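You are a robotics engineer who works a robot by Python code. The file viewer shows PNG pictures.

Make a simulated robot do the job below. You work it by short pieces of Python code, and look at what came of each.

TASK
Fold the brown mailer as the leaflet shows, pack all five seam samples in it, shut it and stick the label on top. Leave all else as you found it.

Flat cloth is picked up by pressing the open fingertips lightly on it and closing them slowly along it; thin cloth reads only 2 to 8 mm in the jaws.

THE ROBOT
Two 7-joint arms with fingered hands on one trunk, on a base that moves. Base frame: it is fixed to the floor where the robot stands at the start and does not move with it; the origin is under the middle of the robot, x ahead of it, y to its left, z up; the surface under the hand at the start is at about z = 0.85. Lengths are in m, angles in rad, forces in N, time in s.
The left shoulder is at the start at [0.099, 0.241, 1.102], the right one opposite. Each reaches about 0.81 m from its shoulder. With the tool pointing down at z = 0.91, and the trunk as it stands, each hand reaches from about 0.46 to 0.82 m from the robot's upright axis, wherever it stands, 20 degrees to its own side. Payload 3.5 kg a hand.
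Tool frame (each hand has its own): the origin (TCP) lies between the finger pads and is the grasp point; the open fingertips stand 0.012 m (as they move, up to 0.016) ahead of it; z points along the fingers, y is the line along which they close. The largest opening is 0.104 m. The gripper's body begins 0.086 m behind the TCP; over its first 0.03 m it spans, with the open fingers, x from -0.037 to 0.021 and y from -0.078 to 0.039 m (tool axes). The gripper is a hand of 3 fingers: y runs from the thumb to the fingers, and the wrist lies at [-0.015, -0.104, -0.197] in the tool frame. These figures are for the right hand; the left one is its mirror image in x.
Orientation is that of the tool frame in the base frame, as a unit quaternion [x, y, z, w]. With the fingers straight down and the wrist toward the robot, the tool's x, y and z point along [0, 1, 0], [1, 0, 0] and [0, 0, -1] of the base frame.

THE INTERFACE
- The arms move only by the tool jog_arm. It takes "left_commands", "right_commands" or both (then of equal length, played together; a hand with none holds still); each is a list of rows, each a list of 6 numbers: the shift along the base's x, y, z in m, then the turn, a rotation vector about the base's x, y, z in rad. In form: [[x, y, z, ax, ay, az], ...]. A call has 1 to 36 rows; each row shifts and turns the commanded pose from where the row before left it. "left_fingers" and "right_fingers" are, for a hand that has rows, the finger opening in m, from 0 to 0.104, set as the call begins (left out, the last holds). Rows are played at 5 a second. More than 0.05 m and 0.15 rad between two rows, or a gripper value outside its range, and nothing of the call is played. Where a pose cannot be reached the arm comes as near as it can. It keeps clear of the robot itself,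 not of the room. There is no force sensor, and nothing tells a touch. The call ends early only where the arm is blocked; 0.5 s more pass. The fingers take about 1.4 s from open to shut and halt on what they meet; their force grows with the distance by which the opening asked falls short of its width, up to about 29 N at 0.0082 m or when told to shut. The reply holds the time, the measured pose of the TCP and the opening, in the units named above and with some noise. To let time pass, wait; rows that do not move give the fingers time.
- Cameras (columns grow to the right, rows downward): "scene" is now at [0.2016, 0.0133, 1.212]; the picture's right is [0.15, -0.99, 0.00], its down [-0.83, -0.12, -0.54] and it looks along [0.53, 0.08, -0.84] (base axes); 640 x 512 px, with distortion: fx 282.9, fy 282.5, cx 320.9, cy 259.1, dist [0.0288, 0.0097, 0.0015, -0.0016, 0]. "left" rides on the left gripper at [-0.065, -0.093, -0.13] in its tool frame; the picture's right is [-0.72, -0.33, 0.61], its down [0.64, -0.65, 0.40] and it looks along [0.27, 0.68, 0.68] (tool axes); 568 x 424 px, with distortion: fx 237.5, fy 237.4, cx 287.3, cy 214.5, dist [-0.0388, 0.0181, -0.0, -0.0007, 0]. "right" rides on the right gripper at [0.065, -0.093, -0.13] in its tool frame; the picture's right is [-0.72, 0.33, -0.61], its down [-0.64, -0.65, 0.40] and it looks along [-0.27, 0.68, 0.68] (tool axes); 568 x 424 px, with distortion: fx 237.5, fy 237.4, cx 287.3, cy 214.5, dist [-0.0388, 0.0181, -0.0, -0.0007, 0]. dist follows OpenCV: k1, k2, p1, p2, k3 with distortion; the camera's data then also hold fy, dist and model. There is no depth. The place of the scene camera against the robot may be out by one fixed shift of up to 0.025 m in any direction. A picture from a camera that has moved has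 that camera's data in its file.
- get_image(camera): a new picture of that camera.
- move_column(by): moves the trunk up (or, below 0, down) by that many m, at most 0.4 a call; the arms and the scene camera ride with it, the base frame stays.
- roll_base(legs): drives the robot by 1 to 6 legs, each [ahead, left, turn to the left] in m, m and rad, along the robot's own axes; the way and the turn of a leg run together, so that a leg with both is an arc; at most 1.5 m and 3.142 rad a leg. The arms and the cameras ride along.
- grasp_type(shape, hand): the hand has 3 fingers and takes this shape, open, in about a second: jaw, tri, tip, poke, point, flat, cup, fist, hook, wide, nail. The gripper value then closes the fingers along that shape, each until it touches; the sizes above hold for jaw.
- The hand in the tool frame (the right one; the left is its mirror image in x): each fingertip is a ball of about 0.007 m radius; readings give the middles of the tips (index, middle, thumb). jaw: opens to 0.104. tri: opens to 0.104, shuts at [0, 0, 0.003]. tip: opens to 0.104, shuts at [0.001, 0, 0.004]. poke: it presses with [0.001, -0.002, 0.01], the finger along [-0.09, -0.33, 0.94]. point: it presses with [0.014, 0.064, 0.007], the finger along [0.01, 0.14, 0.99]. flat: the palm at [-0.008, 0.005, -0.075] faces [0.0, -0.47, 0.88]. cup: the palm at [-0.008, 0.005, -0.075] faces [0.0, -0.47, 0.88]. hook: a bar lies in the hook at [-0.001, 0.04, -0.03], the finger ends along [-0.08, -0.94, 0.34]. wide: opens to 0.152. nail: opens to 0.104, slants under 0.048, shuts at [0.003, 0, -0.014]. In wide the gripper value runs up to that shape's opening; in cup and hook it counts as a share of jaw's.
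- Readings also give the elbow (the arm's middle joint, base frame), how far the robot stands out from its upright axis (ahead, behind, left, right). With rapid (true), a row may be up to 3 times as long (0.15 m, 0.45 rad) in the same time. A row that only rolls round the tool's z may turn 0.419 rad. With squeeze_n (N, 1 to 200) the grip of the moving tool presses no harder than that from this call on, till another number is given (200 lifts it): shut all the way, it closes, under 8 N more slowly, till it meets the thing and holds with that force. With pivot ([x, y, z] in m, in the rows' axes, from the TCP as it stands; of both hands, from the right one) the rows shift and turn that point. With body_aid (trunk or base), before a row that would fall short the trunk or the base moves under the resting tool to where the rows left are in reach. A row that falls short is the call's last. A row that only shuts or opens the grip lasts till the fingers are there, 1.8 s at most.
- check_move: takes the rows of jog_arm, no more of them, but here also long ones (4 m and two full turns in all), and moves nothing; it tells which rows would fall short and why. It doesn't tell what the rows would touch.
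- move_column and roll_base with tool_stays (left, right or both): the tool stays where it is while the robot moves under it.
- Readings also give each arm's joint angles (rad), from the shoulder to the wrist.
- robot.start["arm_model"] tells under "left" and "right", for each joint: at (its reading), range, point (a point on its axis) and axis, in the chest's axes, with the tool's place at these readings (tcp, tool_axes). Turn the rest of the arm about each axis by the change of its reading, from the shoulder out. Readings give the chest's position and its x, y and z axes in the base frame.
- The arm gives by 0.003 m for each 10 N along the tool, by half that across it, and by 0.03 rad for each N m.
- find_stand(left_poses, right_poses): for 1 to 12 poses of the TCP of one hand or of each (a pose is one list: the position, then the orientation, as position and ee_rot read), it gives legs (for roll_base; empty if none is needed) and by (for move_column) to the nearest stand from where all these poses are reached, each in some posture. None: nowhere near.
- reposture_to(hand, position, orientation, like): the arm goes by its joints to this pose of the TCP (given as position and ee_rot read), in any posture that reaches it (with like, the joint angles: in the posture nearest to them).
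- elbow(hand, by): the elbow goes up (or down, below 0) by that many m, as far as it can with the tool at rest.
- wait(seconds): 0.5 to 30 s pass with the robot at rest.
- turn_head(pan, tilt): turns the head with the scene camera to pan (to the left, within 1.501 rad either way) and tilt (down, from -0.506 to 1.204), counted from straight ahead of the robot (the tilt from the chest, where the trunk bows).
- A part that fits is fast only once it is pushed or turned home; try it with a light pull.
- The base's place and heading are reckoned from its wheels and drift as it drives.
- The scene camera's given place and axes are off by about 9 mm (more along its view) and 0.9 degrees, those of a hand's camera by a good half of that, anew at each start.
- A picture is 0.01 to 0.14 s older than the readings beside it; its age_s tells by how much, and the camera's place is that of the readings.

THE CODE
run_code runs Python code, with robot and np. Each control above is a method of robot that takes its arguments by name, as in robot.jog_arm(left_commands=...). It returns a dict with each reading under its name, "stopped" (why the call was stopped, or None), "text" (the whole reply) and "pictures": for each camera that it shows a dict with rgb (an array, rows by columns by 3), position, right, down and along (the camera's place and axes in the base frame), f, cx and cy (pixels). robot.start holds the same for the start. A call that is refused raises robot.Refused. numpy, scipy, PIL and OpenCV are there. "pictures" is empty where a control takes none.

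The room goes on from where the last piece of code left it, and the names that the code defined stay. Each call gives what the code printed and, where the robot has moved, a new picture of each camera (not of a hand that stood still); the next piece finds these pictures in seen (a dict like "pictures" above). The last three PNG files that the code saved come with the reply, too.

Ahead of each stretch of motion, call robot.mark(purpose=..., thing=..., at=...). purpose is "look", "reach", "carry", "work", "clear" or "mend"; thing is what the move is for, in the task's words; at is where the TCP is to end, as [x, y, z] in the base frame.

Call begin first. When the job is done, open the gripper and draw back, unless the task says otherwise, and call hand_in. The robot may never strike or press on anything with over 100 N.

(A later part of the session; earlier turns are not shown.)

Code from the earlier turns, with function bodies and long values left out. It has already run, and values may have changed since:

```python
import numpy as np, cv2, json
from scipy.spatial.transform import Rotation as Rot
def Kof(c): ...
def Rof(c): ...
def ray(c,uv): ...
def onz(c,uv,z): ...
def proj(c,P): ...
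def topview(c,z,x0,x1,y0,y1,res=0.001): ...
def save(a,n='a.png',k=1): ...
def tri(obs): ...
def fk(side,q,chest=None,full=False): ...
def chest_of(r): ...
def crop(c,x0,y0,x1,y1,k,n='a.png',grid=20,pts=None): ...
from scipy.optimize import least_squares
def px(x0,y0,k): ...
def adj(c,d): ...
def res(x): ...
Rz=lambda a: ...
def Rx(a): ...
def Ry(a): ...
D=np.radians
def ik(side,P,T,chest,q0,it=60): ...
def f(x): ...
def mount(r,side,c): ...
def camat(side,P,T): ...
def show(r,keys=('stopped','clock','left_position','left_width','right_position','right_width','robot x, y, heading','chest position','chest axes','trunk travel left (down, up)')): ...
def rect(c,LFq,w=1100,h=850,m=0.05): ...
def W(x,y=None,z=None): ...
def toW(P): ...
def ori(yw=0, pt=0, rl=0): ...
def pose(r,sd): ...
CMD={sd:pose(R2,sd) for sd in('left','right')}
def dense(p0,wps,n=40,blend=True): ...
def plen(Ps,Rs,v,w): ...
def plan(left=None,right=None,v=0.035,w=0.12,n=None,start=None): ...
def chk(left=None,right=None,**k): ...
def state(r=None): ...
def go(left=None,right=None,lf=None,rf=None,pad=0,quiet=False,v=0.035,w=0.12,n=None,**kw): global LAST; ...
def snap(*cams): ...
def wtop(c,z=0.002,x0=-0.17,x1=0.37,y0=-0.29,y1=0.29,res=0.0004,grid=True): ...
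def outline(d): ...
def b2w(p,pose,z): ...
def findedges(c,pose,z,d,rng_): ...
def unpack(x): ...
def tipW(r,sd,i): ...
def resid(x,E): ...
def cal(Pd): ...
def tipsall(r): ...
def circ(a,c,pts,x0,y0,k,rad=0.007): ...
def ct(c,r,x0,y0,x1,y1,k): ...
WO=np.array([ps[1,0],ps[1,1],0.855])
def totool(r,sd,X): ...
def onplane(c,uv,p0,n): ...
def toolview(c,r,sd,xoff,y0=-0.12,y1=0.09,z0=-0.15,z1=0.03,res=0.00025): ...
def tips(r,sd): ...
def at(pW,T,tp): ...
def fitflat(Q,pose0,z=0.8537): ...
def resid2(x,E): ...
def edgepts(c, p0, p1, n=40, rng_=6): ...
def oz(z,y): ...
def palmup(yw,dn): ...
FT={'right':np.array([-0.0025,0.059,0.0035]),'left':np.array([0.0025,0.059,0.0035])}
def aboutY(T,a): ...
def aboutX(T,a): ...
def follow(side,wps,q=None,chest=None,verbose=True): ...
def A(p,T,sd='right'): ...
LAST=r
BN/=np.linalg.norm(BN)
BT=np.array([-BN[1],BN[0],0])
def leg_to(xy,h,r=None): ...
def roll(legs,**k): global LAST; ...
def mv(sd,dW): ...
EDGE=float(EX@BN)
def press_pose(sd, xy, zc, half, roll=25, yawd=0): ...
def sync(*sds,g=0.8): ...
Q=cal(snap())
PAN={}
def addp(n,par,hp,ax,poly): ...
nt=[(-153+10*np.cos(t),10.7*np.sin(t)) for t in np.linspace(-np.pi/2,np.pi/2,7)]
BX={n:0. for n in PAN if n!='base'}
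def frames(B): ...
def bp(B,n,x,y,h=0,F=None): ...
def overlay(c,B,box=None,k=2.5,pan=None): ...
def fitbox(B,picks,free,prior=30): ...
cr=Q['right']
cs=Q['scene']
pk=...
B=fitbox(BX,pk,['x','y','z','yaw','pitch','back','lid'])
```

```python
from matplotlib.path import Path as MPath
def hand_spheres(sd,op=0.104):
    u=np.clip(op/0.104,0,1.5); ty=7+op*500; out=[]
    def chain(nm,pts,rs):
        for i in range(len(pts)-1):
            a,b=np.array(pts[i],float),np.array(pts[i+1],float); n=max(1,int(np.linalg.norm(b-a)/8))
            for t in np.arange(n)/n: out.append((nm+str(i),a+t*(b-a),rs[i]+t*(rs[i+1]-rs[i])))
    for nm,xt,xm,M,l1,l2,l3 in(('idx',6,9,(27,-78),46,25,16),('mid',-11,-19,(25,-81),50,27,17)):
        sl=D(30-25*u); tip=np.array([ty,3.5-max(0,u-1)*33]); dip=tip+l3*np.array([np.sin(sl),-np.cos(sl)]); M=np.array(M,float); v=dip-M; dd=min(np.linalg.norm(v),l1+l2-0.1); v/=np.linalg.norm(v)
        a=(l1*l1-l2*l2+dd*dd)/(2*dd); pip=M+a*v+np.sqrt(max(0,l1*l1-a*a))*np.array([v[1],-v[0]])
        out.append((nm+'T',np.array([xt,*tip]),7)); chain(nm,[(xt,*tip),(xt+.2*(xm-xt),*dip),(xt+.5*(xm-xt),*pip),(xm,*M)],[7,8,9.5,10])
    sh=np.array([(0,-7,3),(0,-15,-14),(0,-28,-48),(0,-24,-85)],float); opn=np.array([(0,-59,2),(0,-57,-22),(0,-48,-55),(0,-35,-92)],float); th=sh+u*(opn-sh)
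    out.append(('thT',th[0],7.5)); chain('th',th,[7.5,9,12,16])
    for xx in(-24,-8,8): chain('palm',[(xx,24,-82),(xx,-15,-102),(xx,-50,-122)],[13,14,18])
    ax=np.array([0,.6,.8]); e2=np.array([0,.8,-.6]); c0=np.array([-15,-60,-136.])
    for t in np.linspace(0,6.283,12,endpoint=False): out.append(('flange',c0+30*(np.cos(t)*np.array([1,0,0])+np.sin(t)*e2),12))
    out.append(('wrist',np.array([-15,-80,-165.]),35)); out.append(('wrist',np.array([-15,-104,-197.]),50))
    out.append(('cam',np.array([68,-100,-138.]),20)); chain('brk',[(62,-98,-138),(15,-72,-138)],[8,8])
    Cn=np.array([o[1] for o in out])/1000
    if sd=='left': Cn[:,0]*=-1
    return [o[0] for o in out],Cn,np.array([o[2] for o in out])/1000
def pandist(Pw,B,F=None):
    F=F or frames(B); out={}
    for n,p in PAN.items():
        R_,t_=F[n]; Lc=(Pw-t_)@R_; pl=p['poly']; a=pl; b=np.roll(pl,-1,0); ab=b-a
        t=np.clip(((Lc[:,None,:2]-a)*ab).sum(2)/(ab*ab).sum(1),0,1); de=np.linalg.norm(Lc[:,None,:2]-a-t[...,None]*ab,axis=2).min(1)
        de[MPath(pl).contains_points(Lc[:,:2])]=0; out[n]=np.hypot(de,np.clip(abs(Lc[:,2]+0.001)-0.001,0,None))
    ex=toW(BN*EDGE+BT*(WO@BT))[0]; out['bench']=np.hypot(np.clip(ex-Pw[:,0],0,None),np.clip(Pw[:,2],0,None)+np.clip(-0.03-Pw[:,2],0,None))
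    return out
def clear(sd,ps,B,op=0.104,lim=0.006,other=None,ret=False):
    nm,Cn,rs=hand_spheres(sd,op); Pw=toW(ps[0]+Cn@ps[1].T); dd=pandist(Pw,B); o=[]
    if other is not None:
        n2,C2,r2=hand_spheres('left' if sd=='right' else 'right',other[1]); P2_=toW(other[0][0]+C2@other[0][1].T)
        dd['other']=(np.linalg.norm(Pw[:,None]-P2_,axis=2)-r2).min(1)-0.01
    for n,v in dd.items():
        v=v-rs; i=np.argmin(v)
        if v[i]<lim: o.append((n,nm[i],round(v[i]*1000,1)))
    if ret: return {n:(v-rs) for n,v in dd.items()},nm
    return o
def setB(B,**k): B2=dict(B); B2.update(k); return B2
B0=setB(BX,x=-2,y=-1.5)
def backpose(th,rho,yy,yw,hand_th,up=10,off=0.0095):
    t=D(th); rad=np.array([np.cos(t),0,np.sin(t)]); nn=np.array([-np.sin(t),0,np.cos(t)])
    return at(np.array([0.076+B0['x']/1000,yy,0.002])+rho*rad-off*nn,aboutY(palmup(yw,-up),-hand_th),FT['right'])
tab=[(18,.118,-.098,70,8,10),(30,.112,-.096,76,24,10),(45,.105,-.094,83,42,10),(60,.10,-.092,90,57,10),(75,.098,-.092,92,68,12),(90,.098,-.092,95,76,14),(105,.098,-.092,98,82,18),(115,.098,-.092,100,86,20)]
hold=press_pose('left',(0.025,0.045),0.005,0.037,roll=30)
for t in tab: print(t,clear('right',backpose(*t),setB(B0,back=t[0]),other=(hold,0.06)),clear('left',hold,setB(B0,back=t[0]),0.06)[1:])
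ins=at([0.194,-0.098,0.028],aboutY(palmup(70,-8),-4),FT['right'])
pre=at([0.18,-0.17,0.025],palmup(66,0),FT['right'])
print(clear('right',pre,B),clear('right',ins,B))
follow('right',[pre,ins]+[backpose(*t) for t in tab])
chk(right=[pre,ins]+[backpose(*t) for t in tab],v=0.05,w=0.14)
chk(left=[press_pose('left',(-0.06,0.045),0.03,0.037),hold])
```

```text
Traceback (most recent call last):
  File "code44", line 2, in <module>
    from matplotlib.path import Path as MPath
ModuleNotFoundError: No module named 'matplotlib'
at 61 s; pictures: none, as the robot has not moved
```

```python
def inpoly(pl,q):
    a=pl; b=np.roll(pl,-1,0); y=q[:,1:2]; x=q[:,0:1]
    cr=((a[:,1]>y)!=(b[:,1]>y))&(x<(b[:,0]-a[:,0])*(y-a[:,1])/(b[:,1]-a[:,1]+1e-12)+a[:,0])
    return cr.sum(1)%2==1
def hand_spheres(sd,op=0.104):
    u=np.clip(op/0.104,0,1.5); ty=7+op*500; out=[]
    def chain(nm,pts,rs):
        for i in range(len(pts)-1):
            a,b=np.array(pts[i],float),np.array(pts[i+1],float); n=max(1,int(np.linalg.norm(b-a)/8))
            for t in np.arange(n)/n: out.append((nm+str(i),a+t*(b-a),rs[i]+t*(rs[i+1]-rs[i])))
    for nm,xt,xm,M,l1,l2,l3 in(('idx',6,9,(27,-78),46,25,16),('mid',-11,-19,(25,-81),50,27,17)):
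        sl=D(30-25*u); tip=np.array([ty,3.5-max(0,u-1)*33]); dip=tip+l3*np.array([np.sin(sl),-np.cos(sl)]); M=np.array(M,float); v=dip-M; dd=min(np.linalg.norm(v),l1+l2-0.1); v/=np.linalg.norm(v)
        a=(l1*l1-l2*l2+dd*dd)/(2*dd); pip=M+a*v+np.sqrt(max(0,l1*l1-a*a))*np.array([v[1],-v[0]])
        out.append((nm+'T',np.array([xt,*tip]),7)); chain(nm,[(xt,*tip),(xt+.2*(xm-xt),*dip),(xt+.5*(xm-xt),*pip),(xm,*M)],[7,8,9.5,10])
    sh=np.array([(0,-7,3),(0,-15,-14),(0,-28,-48),(0,-24,-85)],float); opn=np.array([(0,-59,2),(0,-57,-22),(0,-48,-55),(0,-35,-92)],float); th=sh+u*(opn-sh)
    out.append(('thT',th[0],7.5)); chain('th',th,[7.5,9,12,16])
    for xx in(-24,-8,8): chain('palm',[(xx,24,-82),(xx,-15,-102),(xx,-50,-122)],[13,14,18])
    ax=np.array([0,.6,.8]); e2=np.array([0,.8,-.6]); c0=np.array([-15,-60,-136.])
    for t in np.linspace(0,6.283,12,endpoint=False): out.append(('flange',c0+30*(np.cos(t)*np.array([1,0,0])+np.sin(t)*e2),12))
    out.append(('wrist',np.array([-15,-80,-165.]),35)); out.append(('wrist',np.array([-15,-104,-197.]),50))
    out.append(('cam',np.array([68,-100,-138.]),20)); chain('brk',[(62,-98,-138),(15,-72,-138)],[8,8])
    Cn=np.array([o[1] for o in out])/1000
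    if sd=='left': Cn[:,0]*=-1
    return [o[0] for o in out],Cn,np.array([o[2] for o in out])/1000
def pandist(Pw,B,F=None):
    F=F or frames(B); out={}
    for n,p in PAN.items():
        R_,t_=F[n]; Lc=(Pw-t_)@R_; pl=p['poly']; a=pl; b=np.roll(pl,-1,0); ab=b-a
        t=np.clip(((Lc[:,None,:2]-a)*ab).sum(2)/(ab*ab).sum(1),0,1); de=np.linalg.norm(Lc[:,None,:2]-a-t[...,None]*ab,axis=2).min(1)
        de[inpoly(pl,Lc[:,:2])]=0; out[n]=np.hypot(de,np.clip(abs(Lc[:,2]+0.001)-0.001,0,None))
    ex=toW(BN*EDGE+BT*(WO@BT))[0]; out['bench']=np.hypot(np.clip(ex-Pw[:,0],0,None),np.clip(Pw[:,2],0,None)+np.clip(-0.03-Pw[:,2],0,None))
    return out
def clear(sd,ps,B,op=0.104,lim=0.006,other=None,ret=False):
    nm,Cn,rs=hand_spheres(sd,op); Pw=toW(ps[0]+Cn@ps[1].T); dd=pandist(Pw,B); o=[]
    if other is not None:
        n2,C2,r2=hand_spheres('left' if sd=='right' else 'right',other[1]); P2_=toW(other[0][0]+C2@other[0][1].T)
        dd['other']=(np.linalg.norm(Pw[:,None]-P2_,axis=2)-r2).min(1)-0.01
    for n,v in dd.items():
        v=v-rs; i=np.argmin(v)
        if v[i]<lim: o.append((n,nm[i],round(float(v[i])*1000,1)))
    if ret: return {n:(v-rs) for n,v in dd.items()},nm
    return o
def setB(B,**k): B2=dict(B); B2.update(k); return B2
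B0=setB(BX,x=-2,y=-1.5)
def backpose(th,rho,yy,yw,hand_th,up=10,off=0.0095):
    t=D(th); rad=np.array([np.cos(t),0,np.sin(t)]); nn=np.array([-np.sin(t),0,np.cos(t)])
    return at(np.array([0.076+B0['x']/1000,yy,0.002])+rho*rad-off*nn,aboutY(palmup(yw,-up),-hand_th),FT['right'])
tab=[(18,.118,-.098,70,8,10),(30,.112,-.096,76,24,10),(45,.105,-.094,83,42,10),(60,.10,-.092,90,57,10),(75,.098,-.092,92,68,12),(90,.098,-.092,95,76,14),(105,.098,-.092,98,82,18),(115,.098,-.092,100,86,20)]
hold=press_pose('left',(0.025,0.045),0.005,0.037,roll=30)
for t in tab: print(t,clear('right',backpose(*t),setB(B0,back=t[0]),other=(hold,0.06)),clear('left',hold,setB(B0,back=t[0]),0.06))
ins=at([0.194,-0.098,0.028],aboutY(palmup(70,-8),-4),FT['right'])
pre=at([0.18,-0.17,0.025],palmup(66,0),FT['right'])
print(clear('right',pre,B),clear('right',ins,B))
follow('right',[pre,ins]+[backpose(*t) for t in tab])
chk(right=[pre,ins]+[backpose(*t) for t in tab],v=0.05,w=0.14)
chk(left=[press_pose('left',(-0.06,0.045),0.03,0.037),hold])
```

```text
(18, 0.118, -0.098, 70, 8, 10) [('lid', 'midT', -0.7), ('earBR', 'mid2', 2.4), ('wingR', 'idx2', -8.4)] [('base', 'idxT', -3.9), ('bench', 'idxT', -1.7)]
(30, 0.112, -0.096, 76, 24, 10) [('lid', 'midT', -0.2), ('earBR', 'mid2', 0.6), ('wingR', 'idx2', -7.4)] [('base', 'idxT', -3.9), ('bench', 'idxT', -1.7)]
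(45, 0.105, -0.094, 83, 42, 10) [('lid', 'midT', 0.2), ('earBR', 'mid2', 0.5), ('wingR', 'idx2', -8.7)] [('base', 'idxT', -3.9), ('bench', 'idxT', -1.7)]
(60, 0.1, -0.092, 90, 57, 10) [('lid', 'midT', 0.2), ('earBR', 'mid2', 3.4), ('wingR', 'idx2', -9.7)] [('base', 'idxT', -3.9), ('bench', 'idxT', -1.7)]
(75, 0.098, -0.092, 92, 68, 12) [('lid', 'midT', -0.5), ('earBR', 'mid2', 4.1), ('wingR', 'idx2', -6.7)] [('base', 'idxT', -3.9), ('bench', 'idxT', -1.7)]
(90, 0.098, -0.092, 95, 76, 14) [('lid', 'midT', -1.5), ('wingR', 'idx2', -4.5)] [('base', 'idxT', -3.9), ('bench', 'idxT', -1.7)]
(105, 0.098, -0.092, 98, 82, 18) [('lid', 'midT', -2.8), ('wingR', 'mid2', 1.8)] [('base', 'idxT', -3.9), ('bench', 'idxT', -1.7)]
(115, 0.098, -0.092, 100, 86, 20) [('lid', 'midT', -3.6), ('wingR', 'mid0', 1.7)] [('base', 'idxT', -3.9), ('lid', 'flange', 1.5), ('wingL', 'flange', 0.6), ('bench', 'idxT', -1.7)]
[] [('earBR', 'palm0', -7.2), ('wingR', 'idx2', 5.3)]
[ 0.97  0.58 -0.8   1.06  1.73 -1.03  1.99] 0.0 elbow [-0.19 -0.4   0.21] wrist [ 0.09 -0.35  0.19]
[ 0.95  0.42 -0.74  0.93  1.81 -0.98  1.75] 0.0002 elbow [-0.18 -0.35  0.2 ] wrist [ 0.1  -0.3   0.16]
[ 0.88  0.43 -0.69  0.99  1.84 -0.94  1.66] 0.0 elbow [-0.19 -0.36  0.18] wrist [ 0.08 -0.31  0.14]
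[ 0.79  0.47 -0.62  1.12  1.88 -0.92  1.37] 0.0001 elbow [-0.21 -0.37  0.17] wrist [ 0.06 -0.31  0.14]
[ 0.69  0.5  -0.55  1.25  1.89 -0.91  1.05] 0.0001 elbow [-0.23 -0.38  0.16] wrist [ 0.04 -0.32  0.14]
[ 0.61  0.54 -0.51  1.39  1.87 -0.9   0.81] 0.0 elbow [-0.25 -0.39  0.15] wrist [ 0.02 -0.32  0.14]
[ 0.51  0.54 -0.44  1.48  1.91 -0.9   0.59] 0.0 elbow [-0.27 -0.39  0.14] wrist [-0.   -0.32  0.13]
[ 0.44  0.57 -0.4   1.56  1.92 -0.91  0.45] 0.0 elbow [-0.29 -0.4   0.13] wrist [-0.02 -0.33  0.13]
[ 0.4   0.59 -0.38  1.6   1.94 -0.97  0.32] 0.0 elbow [-0.3  -0.41  0.13] wrist [-0.03 -0.33  0.13]
[ 0.36  0.6  -0.37  1.63  1.94 -0.98  0.25] 0.0 elbow [-0.31 -0.41  0.13] wrist [-0.04 -0.33  0.13]
every row is in reach
right fingertips at the last pose, as now bent (base frame): [[0.494, 0.072, 0.955], [0.494, 0.07, 0.938], [0.378, 0.079, 0.964]]
every row is in reach
left fingertips at the last pose, as now bent (base frame): [[0.522, 0.168, 0.856], [0.536, 0.164, 0.864], [0.552, 0.237, 0.857]]
at 61 s; pictures: scene
```

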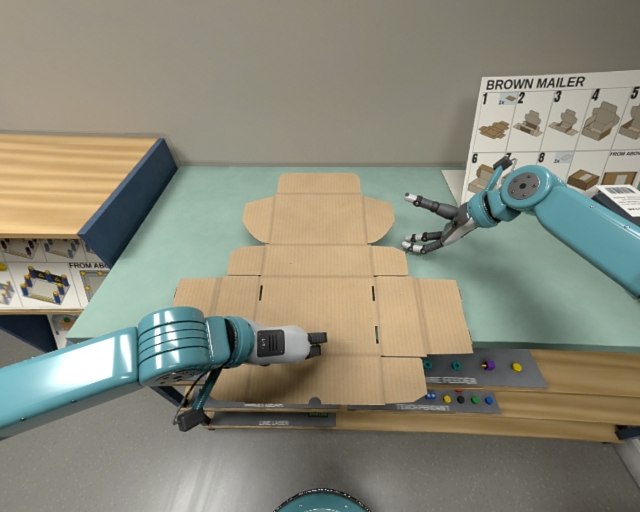

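```python
tab=[(22,.122,-.102,72,8,20),(32,.112,-.10,78,26,21),(45,.105,-.098,84,42,22),(60,.10,-.096,90,57,22),(75,.098,-.095,92,68,22),(90,.098,-.095,94,76,22),(105,.098,-.095,96,82,24),(115,.098,-.095,98,86,24)]
for t in tab: print(t,clear('right',backpose(*t),setB(B0,back=t[0]),other=(hold,0.06)))
ins=at([0.196,-0.103,0.035],aboutY(palmup(72,-19),-6),FT['right'])
pre=at([0.182,-0.175,0.028],aboutY(palmup(68,-8),-3),FT['right'])
Ps,Rs=dense(CMD['right'],[pre,ins],4)
for P,T in zip(Ps,Rs.as_matrix()): print(clear('right',(P,T),B))
chk(right=[pre,ins]+[backpose(*t) for t in tab],v=0.05,w=0.14)
```

```text
(22, 0.122, -0.102, 72, 8, 20) [('lid', 'midT', -1.3), ('earBR', 'palm0', 0.6), ('wingR', 'idx2', -0.8)]
(32, 0.112, -0.1, 78, 26, 21) [('lid', 'midT', -0.2), ('earBR', 'palm0', -2.2), ('wingR', 'idx2', 2.3)]
(45, 0.105, -0.098, 84, 42, 22) [('lid', 'midT', 0.2), ('earBR', 'palm0', 1.2), ('wingR', 'idx2', 3.2)]
(60, 0.1, -0.096, 90, 57, 22) [('lid', 'midT', 0.2), ('earBR', 'palm0', 5.5), ('wingR', 'idx2', 2.8)]
(75, 0.098, -0.095, 92, 68, 22) [('lid', 'midT', -0.5), ('wingR', 'idx2', 3.7)]
(90, 0.098, -0.095, 94, 76, 22) [('lid', 'midT', -1.6), ('wingR', 'mid0', 2.6)]
(105, 0.098, -0.095, 96, 82, 24) [('lid', 'midT', -2.9), ('wingR', 'mid0', 1.4)]
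(115, 0.098, -0.095, 98, 86, 24) [('lid', 'midT', -3.7), ('wingR', 'mid0', 0.5)]
[]
[]
[]
[]
[]
[]
[]
[('earBR', 'palm0', 5.6)]
[('earBR', 'palm0', 1.6)]
every row is in reach
right fingertips at the last pose, as now bent (base frame): [[0.493, 0.069, 0.955], [0.492, 0.068, 0.938], [0.377, 0.068, 0.963]]
at 61 s; pictures: scene
```

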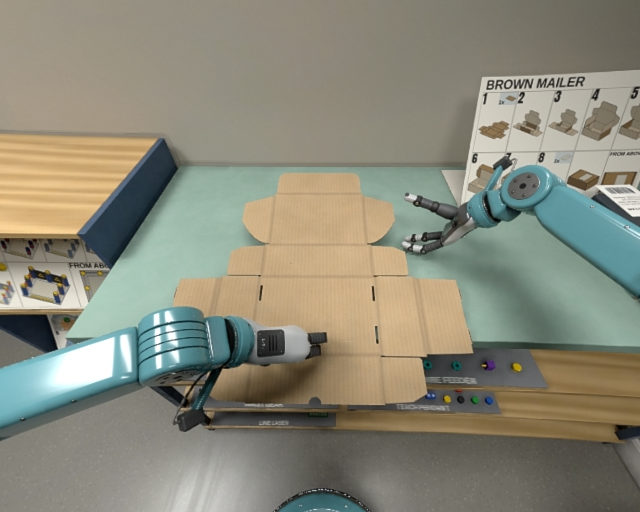

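```python
ins=at([0.198,-0.104,0.037],aboutY(palmup(73,-19),-7),FT['right'])
robot.mark(purpose="reach", thing="brown mailer's back wall", at=ins[0].tolist())
go(right=[pre,ins],v=0.025,quiet=True)
robot.mark(purpose="work", thing="brown mailer's floor, to hold it down", at=hold[0].tolist())
go(left=[press_pose('left',(-0.068,0.045),0.016,0.037),press_pose('left',(0.0,0.045),0.034,0.037,roll=29),press_pose('left',(0.025,0.045),0.03,0.037,roll=30)],v=0.02,quiet=True)
go(left=hold,v=0.007)
Q=cal(snap())
save(overlay(Q['scene'],setB(B0,back=22),(120,120,520,420),3.55))
```

```text
left wide w 0.0593 TCP [26.9 45.9 14.8] err [1.  0.6 5.1] rot [-0.2 -0.4  0.1] q [ 0.88  0.64 -1.19  1.88  0.74 -0.78 -0.48]
   tipsW [[26.2, 8.2, 10.1], [41.0, 10.6, 18.4], [26.1, 85.0, 11.1]] tool [[-6.2, 37.2, 3.9], [10.9, 36.3, 4.2], [0.9, -39.2, 2.6]]
right jaw w 0.1012 TCP [ 185.8 -125.4   91.9] err [-1.4  0.9  1.2] rot [-0.2  0.3 -0.1] q [ 0.97  0.31 -0.58  0.6   1.99 -1.16  1.33]
   tipsW [[203.2, -106.0, 39.7], [188.7, -100.3, 34.9], [174.5, -141.1, 147.3]] tool [[5.0, 58.0, 3.3], [-11.0, 61.3, 3.3], [0.2, -58.6, 2.6]]
at 66 s; pictures: scene, right, left, a.png
```

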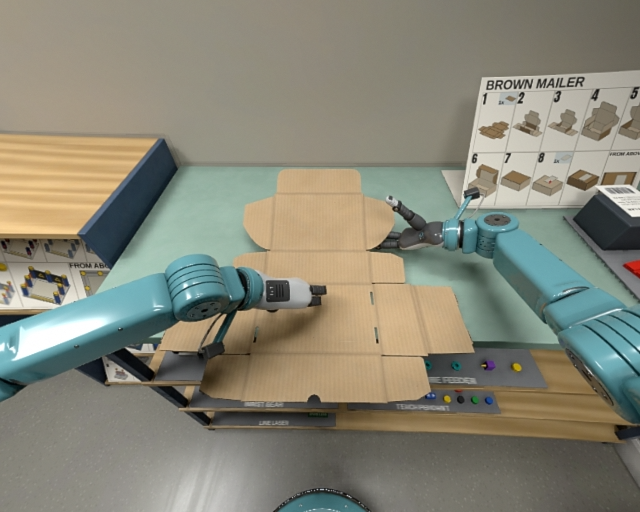

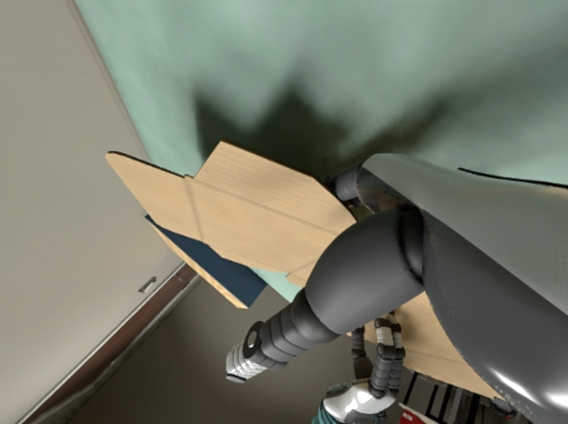

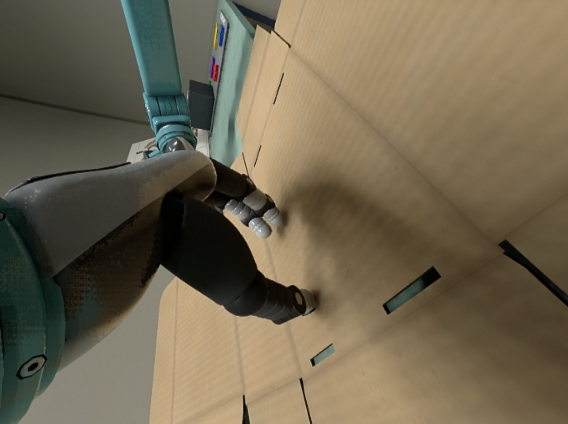

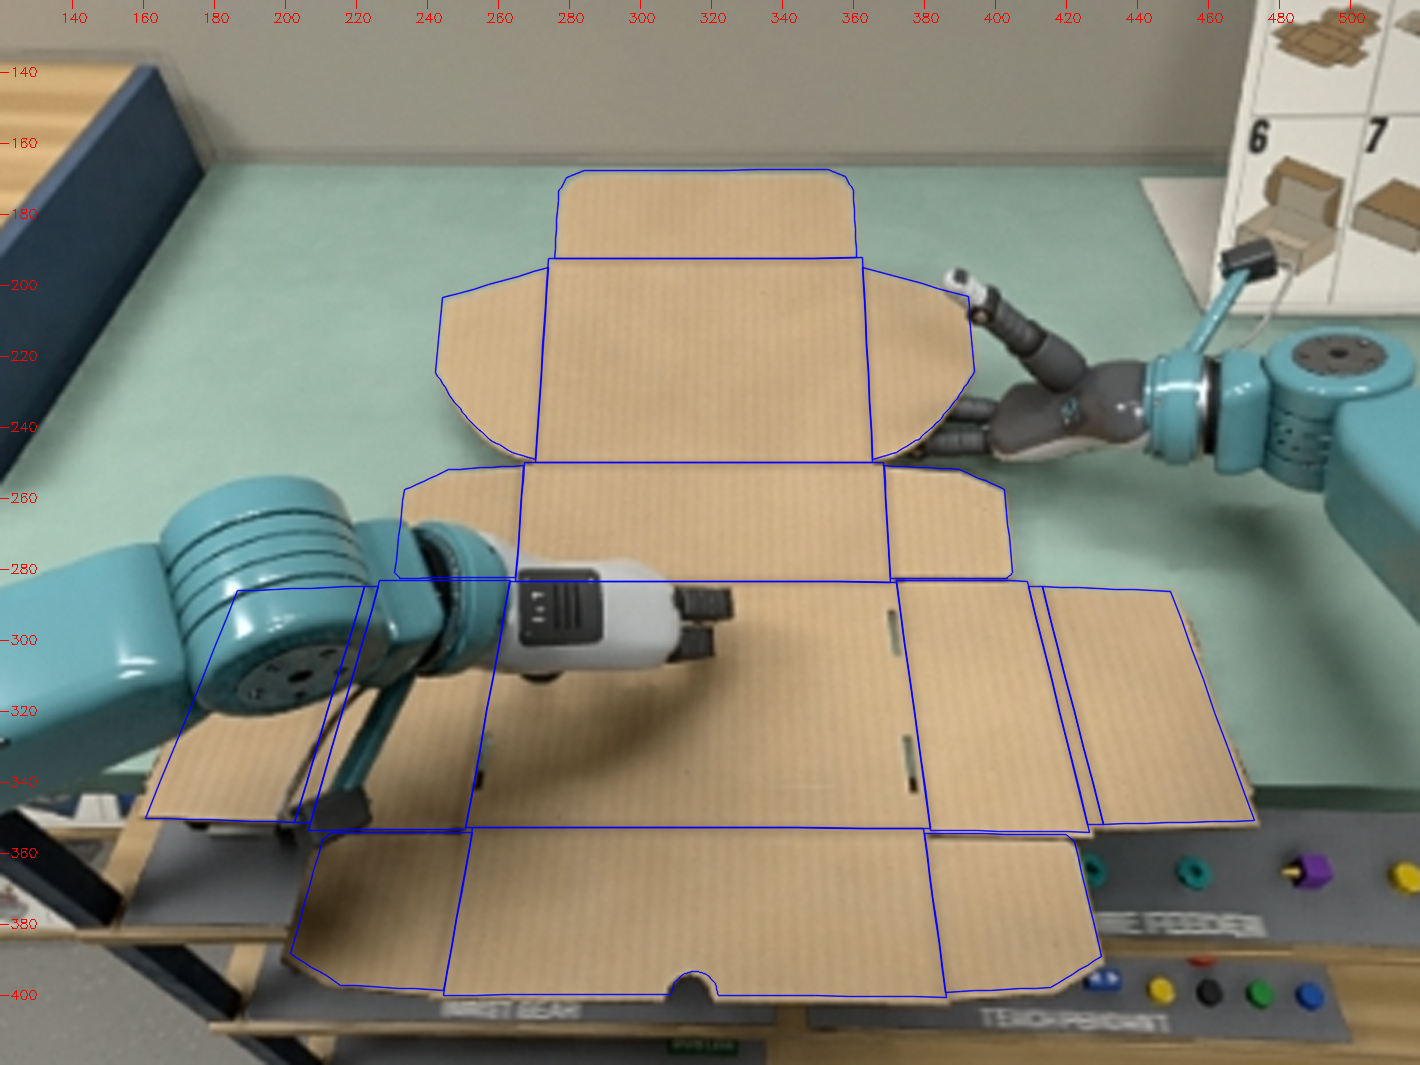

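```python
B0=setB(B0,x=-3.5,y=-2)
tab[1]=(32,.116,-.101,79,25,21)
robot.mark(purpose="work", thing="brown mailer's back wall", at=backpose(*tab[6])[0].tolist())
go(right=[backpose(*t) for t in tab[1:5]],v=0.012,w=0.09)
Q=cal(snap())
save(overlay(Q['scene'],setB(B0,back=75),(120,60,520,420),3.55))
```

```text
left wide w 0.0495 TCP [26.4 44.9 15.5] err [ 0.6 -0.4  5.8] rot [-0.5 -0.2 -0.1] q [ 0.88  0.64 -1.19  1.88  0.75 -0.77 -0.49]
   tipsW [[25.5, 12.3, 11.1], [40.4, 12.1, 19.6], [27.5, 74.2, 11.9]] tool [[-5.9, 32.2, 3.7], [11.2, 33.8, 3.8], [1.7, -29.3, 3.3]]
right jaw w 0.1005 TCP [  58.1 -119.5  118.7] err [-0.7  0.7  1.4] rot [-0.2  0.  -0.1] q [ 0.63  0.47 -0.42  1.21  2.02 -1.17  0.42]
   tipsW [[107.8, -95.9, 104.0], [101.9, -95.1, 87.7], [7.1, -138.9, 140.3]] tool [[5.9, 56.6, 2.5], [-11.4, 57.7, 3.7], [0.2, -58.6, 2.6]]
at 70 s; pictures: scene, right, left, a.png
```

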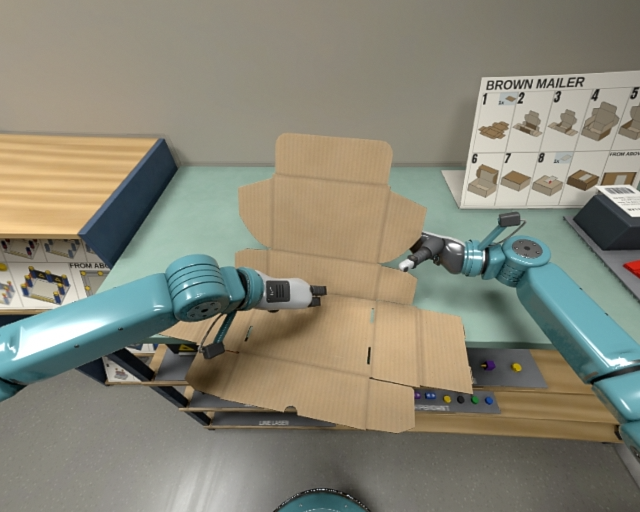

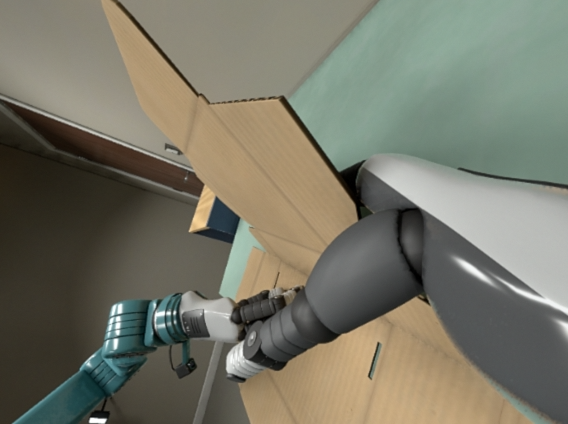

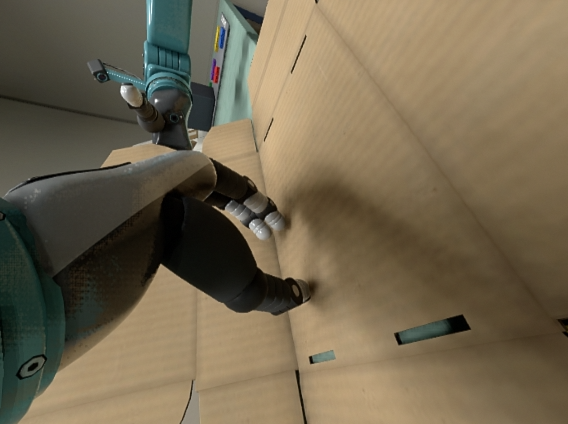

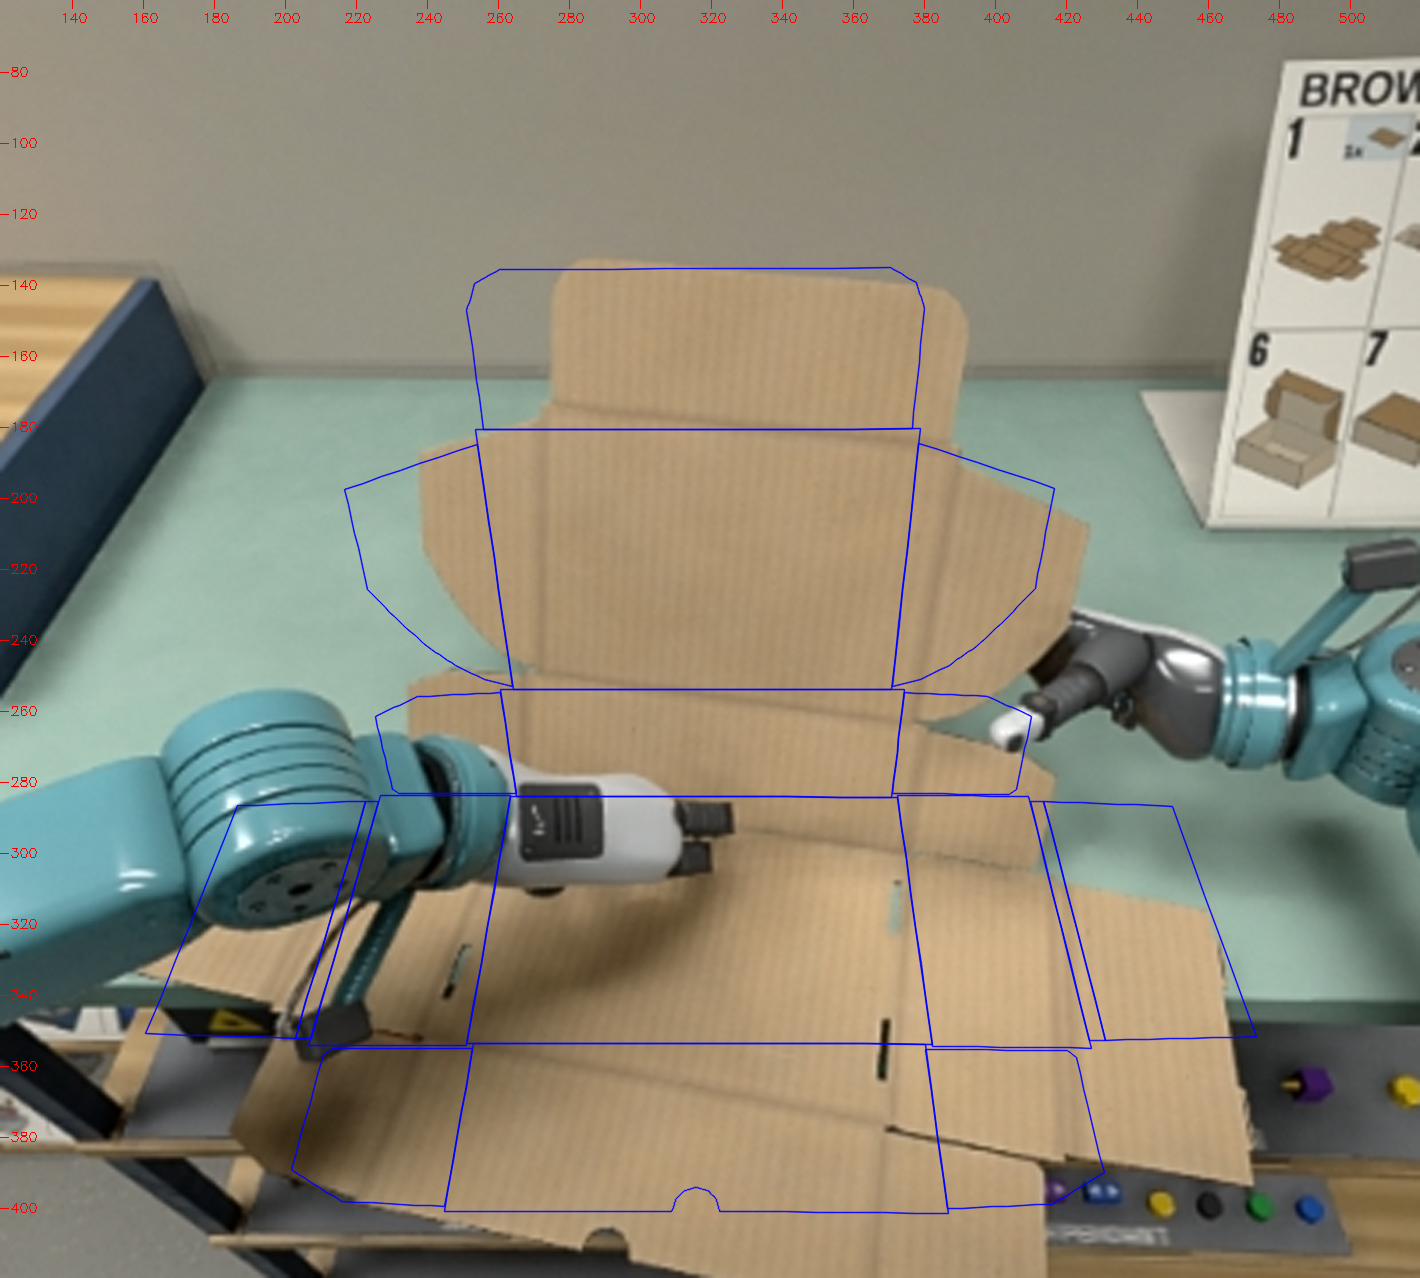

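```python
cs=Q['scene']; S=px(120,60,3.55); cl=Q['left']; cr=Q['right']
pk=[(cs,'base',40,-110,S(894,906)),(cs,'base',-40,-110,S(884,1049)),(cs,'base',-40,110,S(457,971)),(cs,'innerR',-70,-278,S(1253,1185)),(cs,'innerR',70,-278,S(1213,913)),(cs,'innerL',-70,278,S(138,971)),
 (cs,'wingR',271,-174.7,S(1089,525)),(cs,'wingL',271,174.7,S(420,452)),(cs,'lid',301,-106,S(960,447)),(cs,'lid',301,106,S(543,405)),(cs,'earBR',135,-186.5,S(1056,777)),(cs,'earBL',135,186.5,S(408,687)),(cs,'back',153,-106,S(920,720)),
 (cr,'wingR',271,-174.7,(282,97)),(cr,'lid',301,-106,(203,96)),(cl,'base',-40,110,(432,330)),(cl,'base',40,110,(322,357))]
B=fitbox(setB(B0,back=65,yaw=-9,x=-25),pk,['x','y','yaw','back','lid','wingR','pitch','z'])
save(overlay(Q['scene'],B,(120,110,520,450),3.55))
print(clear('right',pose(LAST,'right'),B),clear('left',pose(LAST,'left'),B,0.05))
```

```text
{'x': -21.7, 'y': 12.3, 'yaw': -11.0, 'back': 53.2, 'lid': 6.3, 'wingR': -0.2, 'pitch': 3.1, 'z': -4.0} res [[-2.5, 1.4], [-3.9, 1.4], [-0.1, 1.2], [-5.8, 2.1], [-3.4, 0.9], [-0.5, 0.8], [-2.6, 1.4], [0.5, 0.4], [-2.7, 2.1], [0.2, 1.4], [-2.3, 0.6], [-0.0, -1.1], [-4.3, 1.7], [-0.9, -1.1], [0.3, 0.3], [-2.0, -2.3], [-2.6, -2.4]]
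[('lid', 'idxT', 1.2), ('wingR', 'palm0', 3.3)] [('base', 'idxT', 3.5), ('bench', 'thT', 4.1)]
at 70 s; pictures: a.png
```

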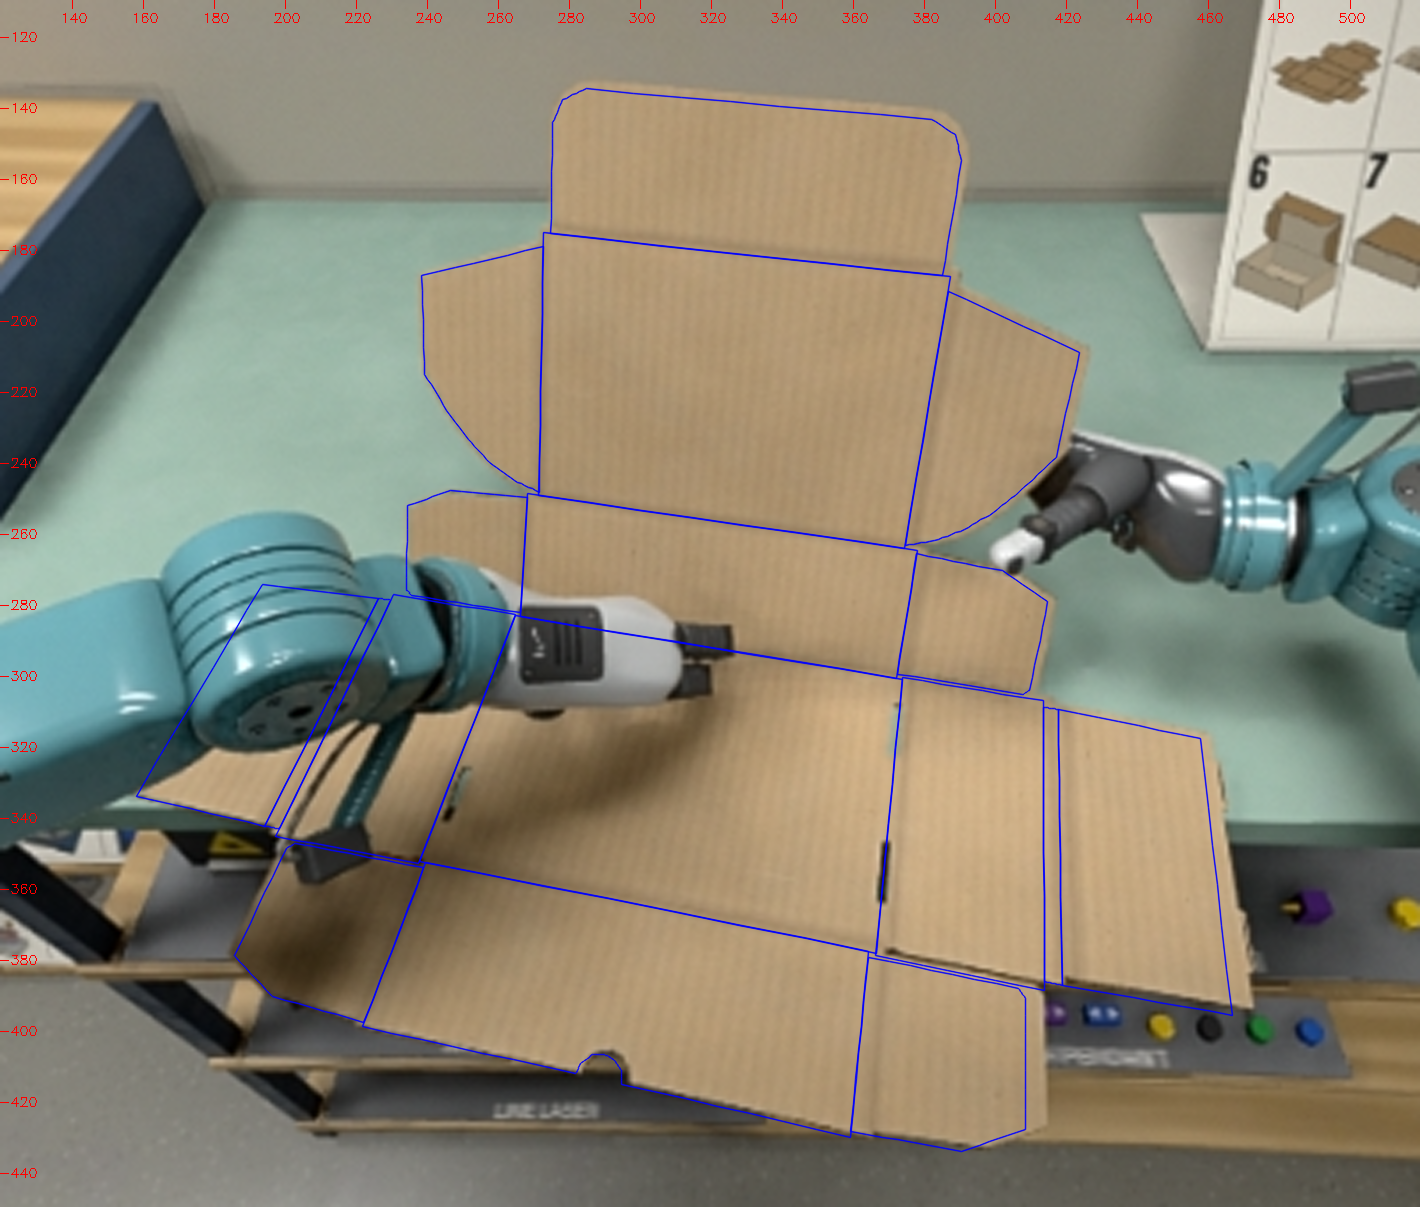

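```python
B=fitbox(B,pk,['x','y','yaw','back','lid','pitch','z','roll'])
print([ (bp(B,'base',a,b)*1000).round(1) for a in(-76,76) for b in(-116,116)])
print(clear('right',pose(LAST,'right'),B),clear('left',pose(LAST,'left'),B,0.05))
```

```text
{'x': -22.1, 'y': 12.4, 'yaw': -11.2, 'back': 51.8, 'lid': 8.6, 'pitch': 2.6, 'z': -3.5, 'roll': -0.4} res [[-2.4, 1.5], [-3.9, 1.4], [-0.1, 1.1], [-5.2, 2.5], [-2.9, 1.0], [-0.3, 0.6], [-3.0, 1.2], [0.9, 0.9], [-3.1, 2.0], [0.1, 1.9], [-2.3, 0.3], [0.7, -0.9], [-4.3, 1.5], [-1.5, -1.4], [0.7, 0.5], [-2.1, -1.9], [-2.0, -2.8]]
[array([-119.1,  -86.6,   -4. ]), array([-73.9, 141. ,  -5.5]), array([  29.8, -116.1,    3. ]), array([ 75. , 111.4,   1.4])]
[('lid', 'idxT', -0.2), ('wingR', 'palm0', 3.0)] [('base', 'idxT', 3.4), ('bench', 'thT', 4.1)]
at 70 s; pictures: none, as the robot has not moved
```

```python
def fitbox(B,picks,free,prior=30,verbose=True):
    wt=[np.linalg.norm(W(bp(B,n,x,y))-c['position']) for c,n,x,y,uv in picks]; wt=np.array([1/np.hypot(1.0,0.003*c['f']/w_) for w_,(c,*_) in zip(wt,picks)])
    def f(v,raw=False):
        B2=dict(B); B2.update(zip(free,v)); F=frames(B2)
        e=np.array([proj(c,W(bp(B2,n,x,y,0,F)))[0]-uv for c,n,x,y,uv in picks])
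        return e if raw else np.r_[(e*wt[:,None]).ravel(),(v-v0)/prior]
    v0=np.array([B[k] for k in free],float); so=least_squares(f,v0); B2=dict(B); B2.update(zip(free,so.x))
    if verbose: print({k:round(float(B2[k]),1) for k in free},'res',f(so.x,True).round(1).tolist())
    return B2
B=fitbox(setB(B,z=0,pitch=0,roll=0),pk,['x','y','yaw','back','lid'])
print([ (bp(B,'base',a,b)*1000).round(1) for a in(-76,76) for b in(-116,116)])
print(clear('right',pose(LAST,'right'),B),clear('left',pose(LAST,'left'),B,0.05))
save(np.vstack([overlay(Q['left'],B,None,2),overlay(Q['right'],B,None,2)]))
```

```text
{'x': -22.2, 'y': 9.3, 'yaw': -10.7, 'back': 58.2, 'lid': 4.1} res [[-0.9, 0.8], [-1.6, -0.1], [0.8, 0.3], [-1.9, -0.0], [-2.1, 0.1], [-1.2, 0.1], [-1.4, 1.2], [0.8, 0.9], [-1.5, 1.9], [0.7, 1.7], [-0.9, 0.6], [0.4, -0.3], [-3.1, 1.9], [-1.7, -3.8], [-1.5, -0.7], [-15.1, -9.7], [-5.8, -6.9]]
[array([-118.3,  -90.6,    2.2]), array([-75.4, 137.4,   2.2]), array([  31.1, -118.7,    2.2]), array([ 73.9, 109.3,   2.2])]
[('lid', 'idxT', 2.9), ('wingR', 'palm0', 3.2)] [('base', 'thT', 1.9), ('bench', 'thT', 4.1)]
at 70 s; pictures: a.png
```

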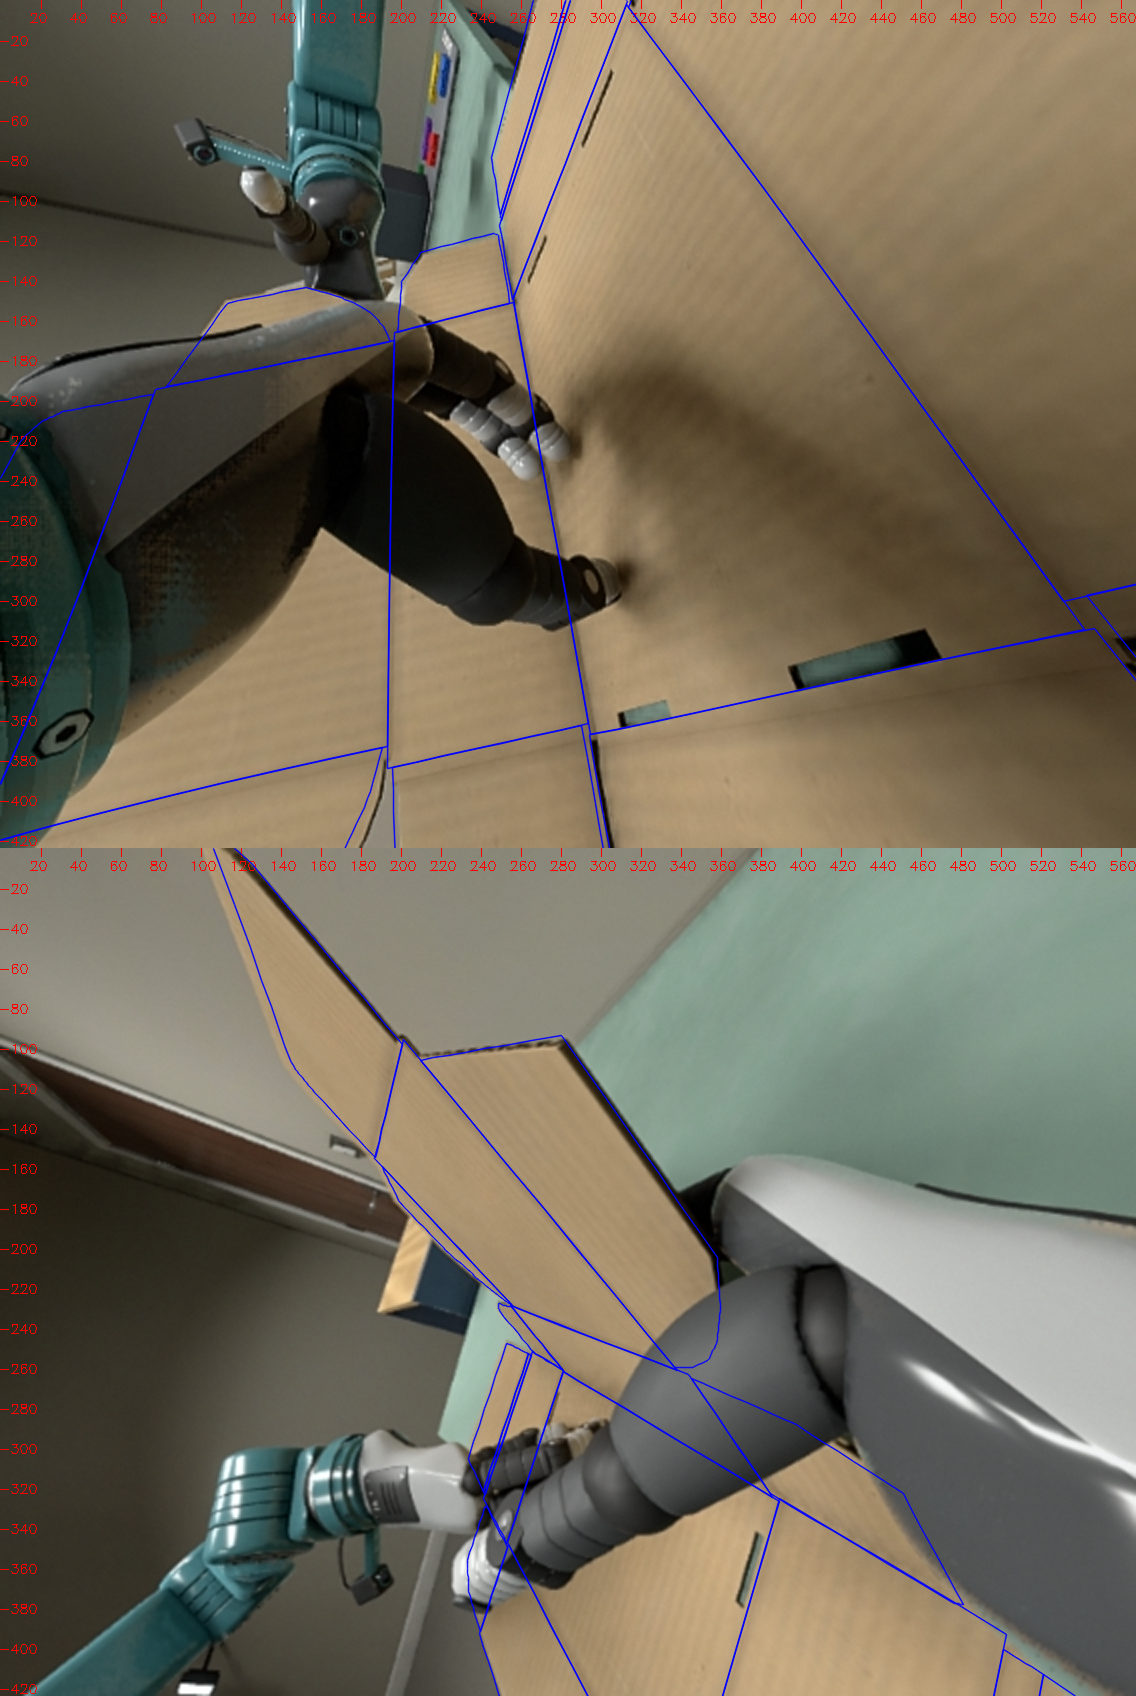

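```python
l1=press_pose('left',(0.02,0.02),0.007,0.045,roll=36,yawd=-8); l2=press_pose('left',(0.017,-0.03),0.007,0.059,roll=45,yawd=-14); l3=press_pose('left',(0.056,-0.03),0.0065,0.059,roll=45,yawd=-8)
for l in(l1,l2): print(clear('left',l,B,0.104,other=(CMD['right'],0.104)))
print(clear('left',l3,setB(BX,back=112),0.104,other=(backpose(*tab[7]),0.104)))
print(clear('left',l3,setB(BX,back=78,x=-8),0.104,other=(CMD['right'],0.104)))
chk(left=[l1,l2,l3]); follow('left',[l1,l2,l3])
```

```text
[('base', 'thT', -2.1), ('bench', 'thT', 0.1)]
[('base', 'idxT', -1.9), ('bench', 'idxT', 0.3)]
[('base', 'idxT', -2.4), ('back', 'midT', 1.8), ('bench', 'idxT', -0.2)]
[('base', 'idxT', -2.4), ('back', 'thT', -1.7), ('bench', 'idxT', -0.2)]
every row is in reach
left fingertips at the last pose, as now bent (base frame): [[0.518, 0.094, 0.857], [0.526, 0.086, 0.869], [0.552, 0.146, 0.86]]
[ 0.89  0.61 -1.26  1.86  0.75 -0.69 -0.63] 0.0 elbow [-0.21  0.38  0.19] wrist [-0.07  0.14  0.18]
[ 0.86  0.51 -1.29  1.82  0.61 -0.6  -0.7 ] 0.0001 elbow [-0.2   0.36  0.18] wrist [-0.09  0.1   0.16]
[ 0.87  0.44 -1.24  1.71  0.56 -0.62 -0.65] 0.0001 elbow [-0.2   0.34  0.17] wrist [-0.06  0.09  0.16]
at 70 s; pictures: scene
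```

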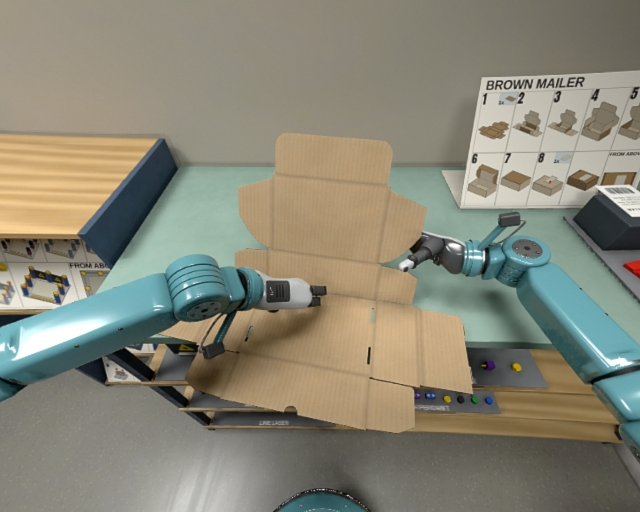

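```python
robot.mark(purpose="mend", thing="brown mailer, to square it and brace the back crease", at=l3[0].tolist())
go(left=[l1,l2],lf=0.104,v=0.012,w=0.06)
go(left=l3,v=0.008,w=0.05)
Q=cal(snap())
save(overlay(Q['scene'],setB(BX,back=78,x=-6),(120,60,520,420),3.55))
```

```text
left wide w 0.0963 TCP [ 16.7 -29.3  14.3] err [-0.   0.5  2.6] rot [-0.2 -0.4  0.1] q [ 0.86  0.52 -1.29  1.83  0.6  -0.6  -0.7 ]
   tipsW [[7.5, -77.5, 8.3], [15.9, -86.0, 21.7], [31.0, 19.8, 9.5]] tool [[-5.0, 48.8, 6.2], [11.3, 55.9, 4.0], [0.8, -51.1, 4.7]]
right jaw w 0.095 TCP [  57.4 -119.5  117.9] err [-1.4  0.7  0.6] rot [-0.1 -0.  -0.2] q [ 0.62  0.47 -0.42  1.21  2.02 -1.17  0.41]
   tipsW [[101.8, -95.8, 105.8], [101.2, -95.1, 87.0], [6.4, -138.8, 139.5]] tool [[6.2, 51.1, 4.9], [-11.4, 57.7, 3.7], [0.2, -58.6, 2.6]]
left wide w 0.0989 TCP [ 53.  -30.8  13.6] err [-2.7 -1.   2.4] rot [-0.4 -0.3 -1.1] q [ 0.87  0.45 -1.25  1.72  0.58 -0.61 -0.67]
   tipsW [[44.5, -86.8, 9.3], [54.4, -92.7, 21.2], [62.0, 26.4, 9.8]] tool [[-5.9, 56.4, 3.7], [9.8, 61.6, 3.0], [0.4, -58.0, 2.2]]
right jaw w 0.0944 TCP [  59.9 -119.4  118.8] err [1.1 0.9 1.5] rot [-0.1 -0.2 -0.4] q [ 0.63  0.46 -0.41  1.2   2.02 -1.17  0.41]
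   tipsW [[103.6, -95.8, 106.8], [103.9, -95.1, 88.0], [8.9, -138.9, 139.7]] tool [[5.9, 50.5, 5.2], [-11.4, 57.7, 3.7], [-0.2, -58.4, 2.1]]
at 76 s; pictures: scene, right, left, a.png
```

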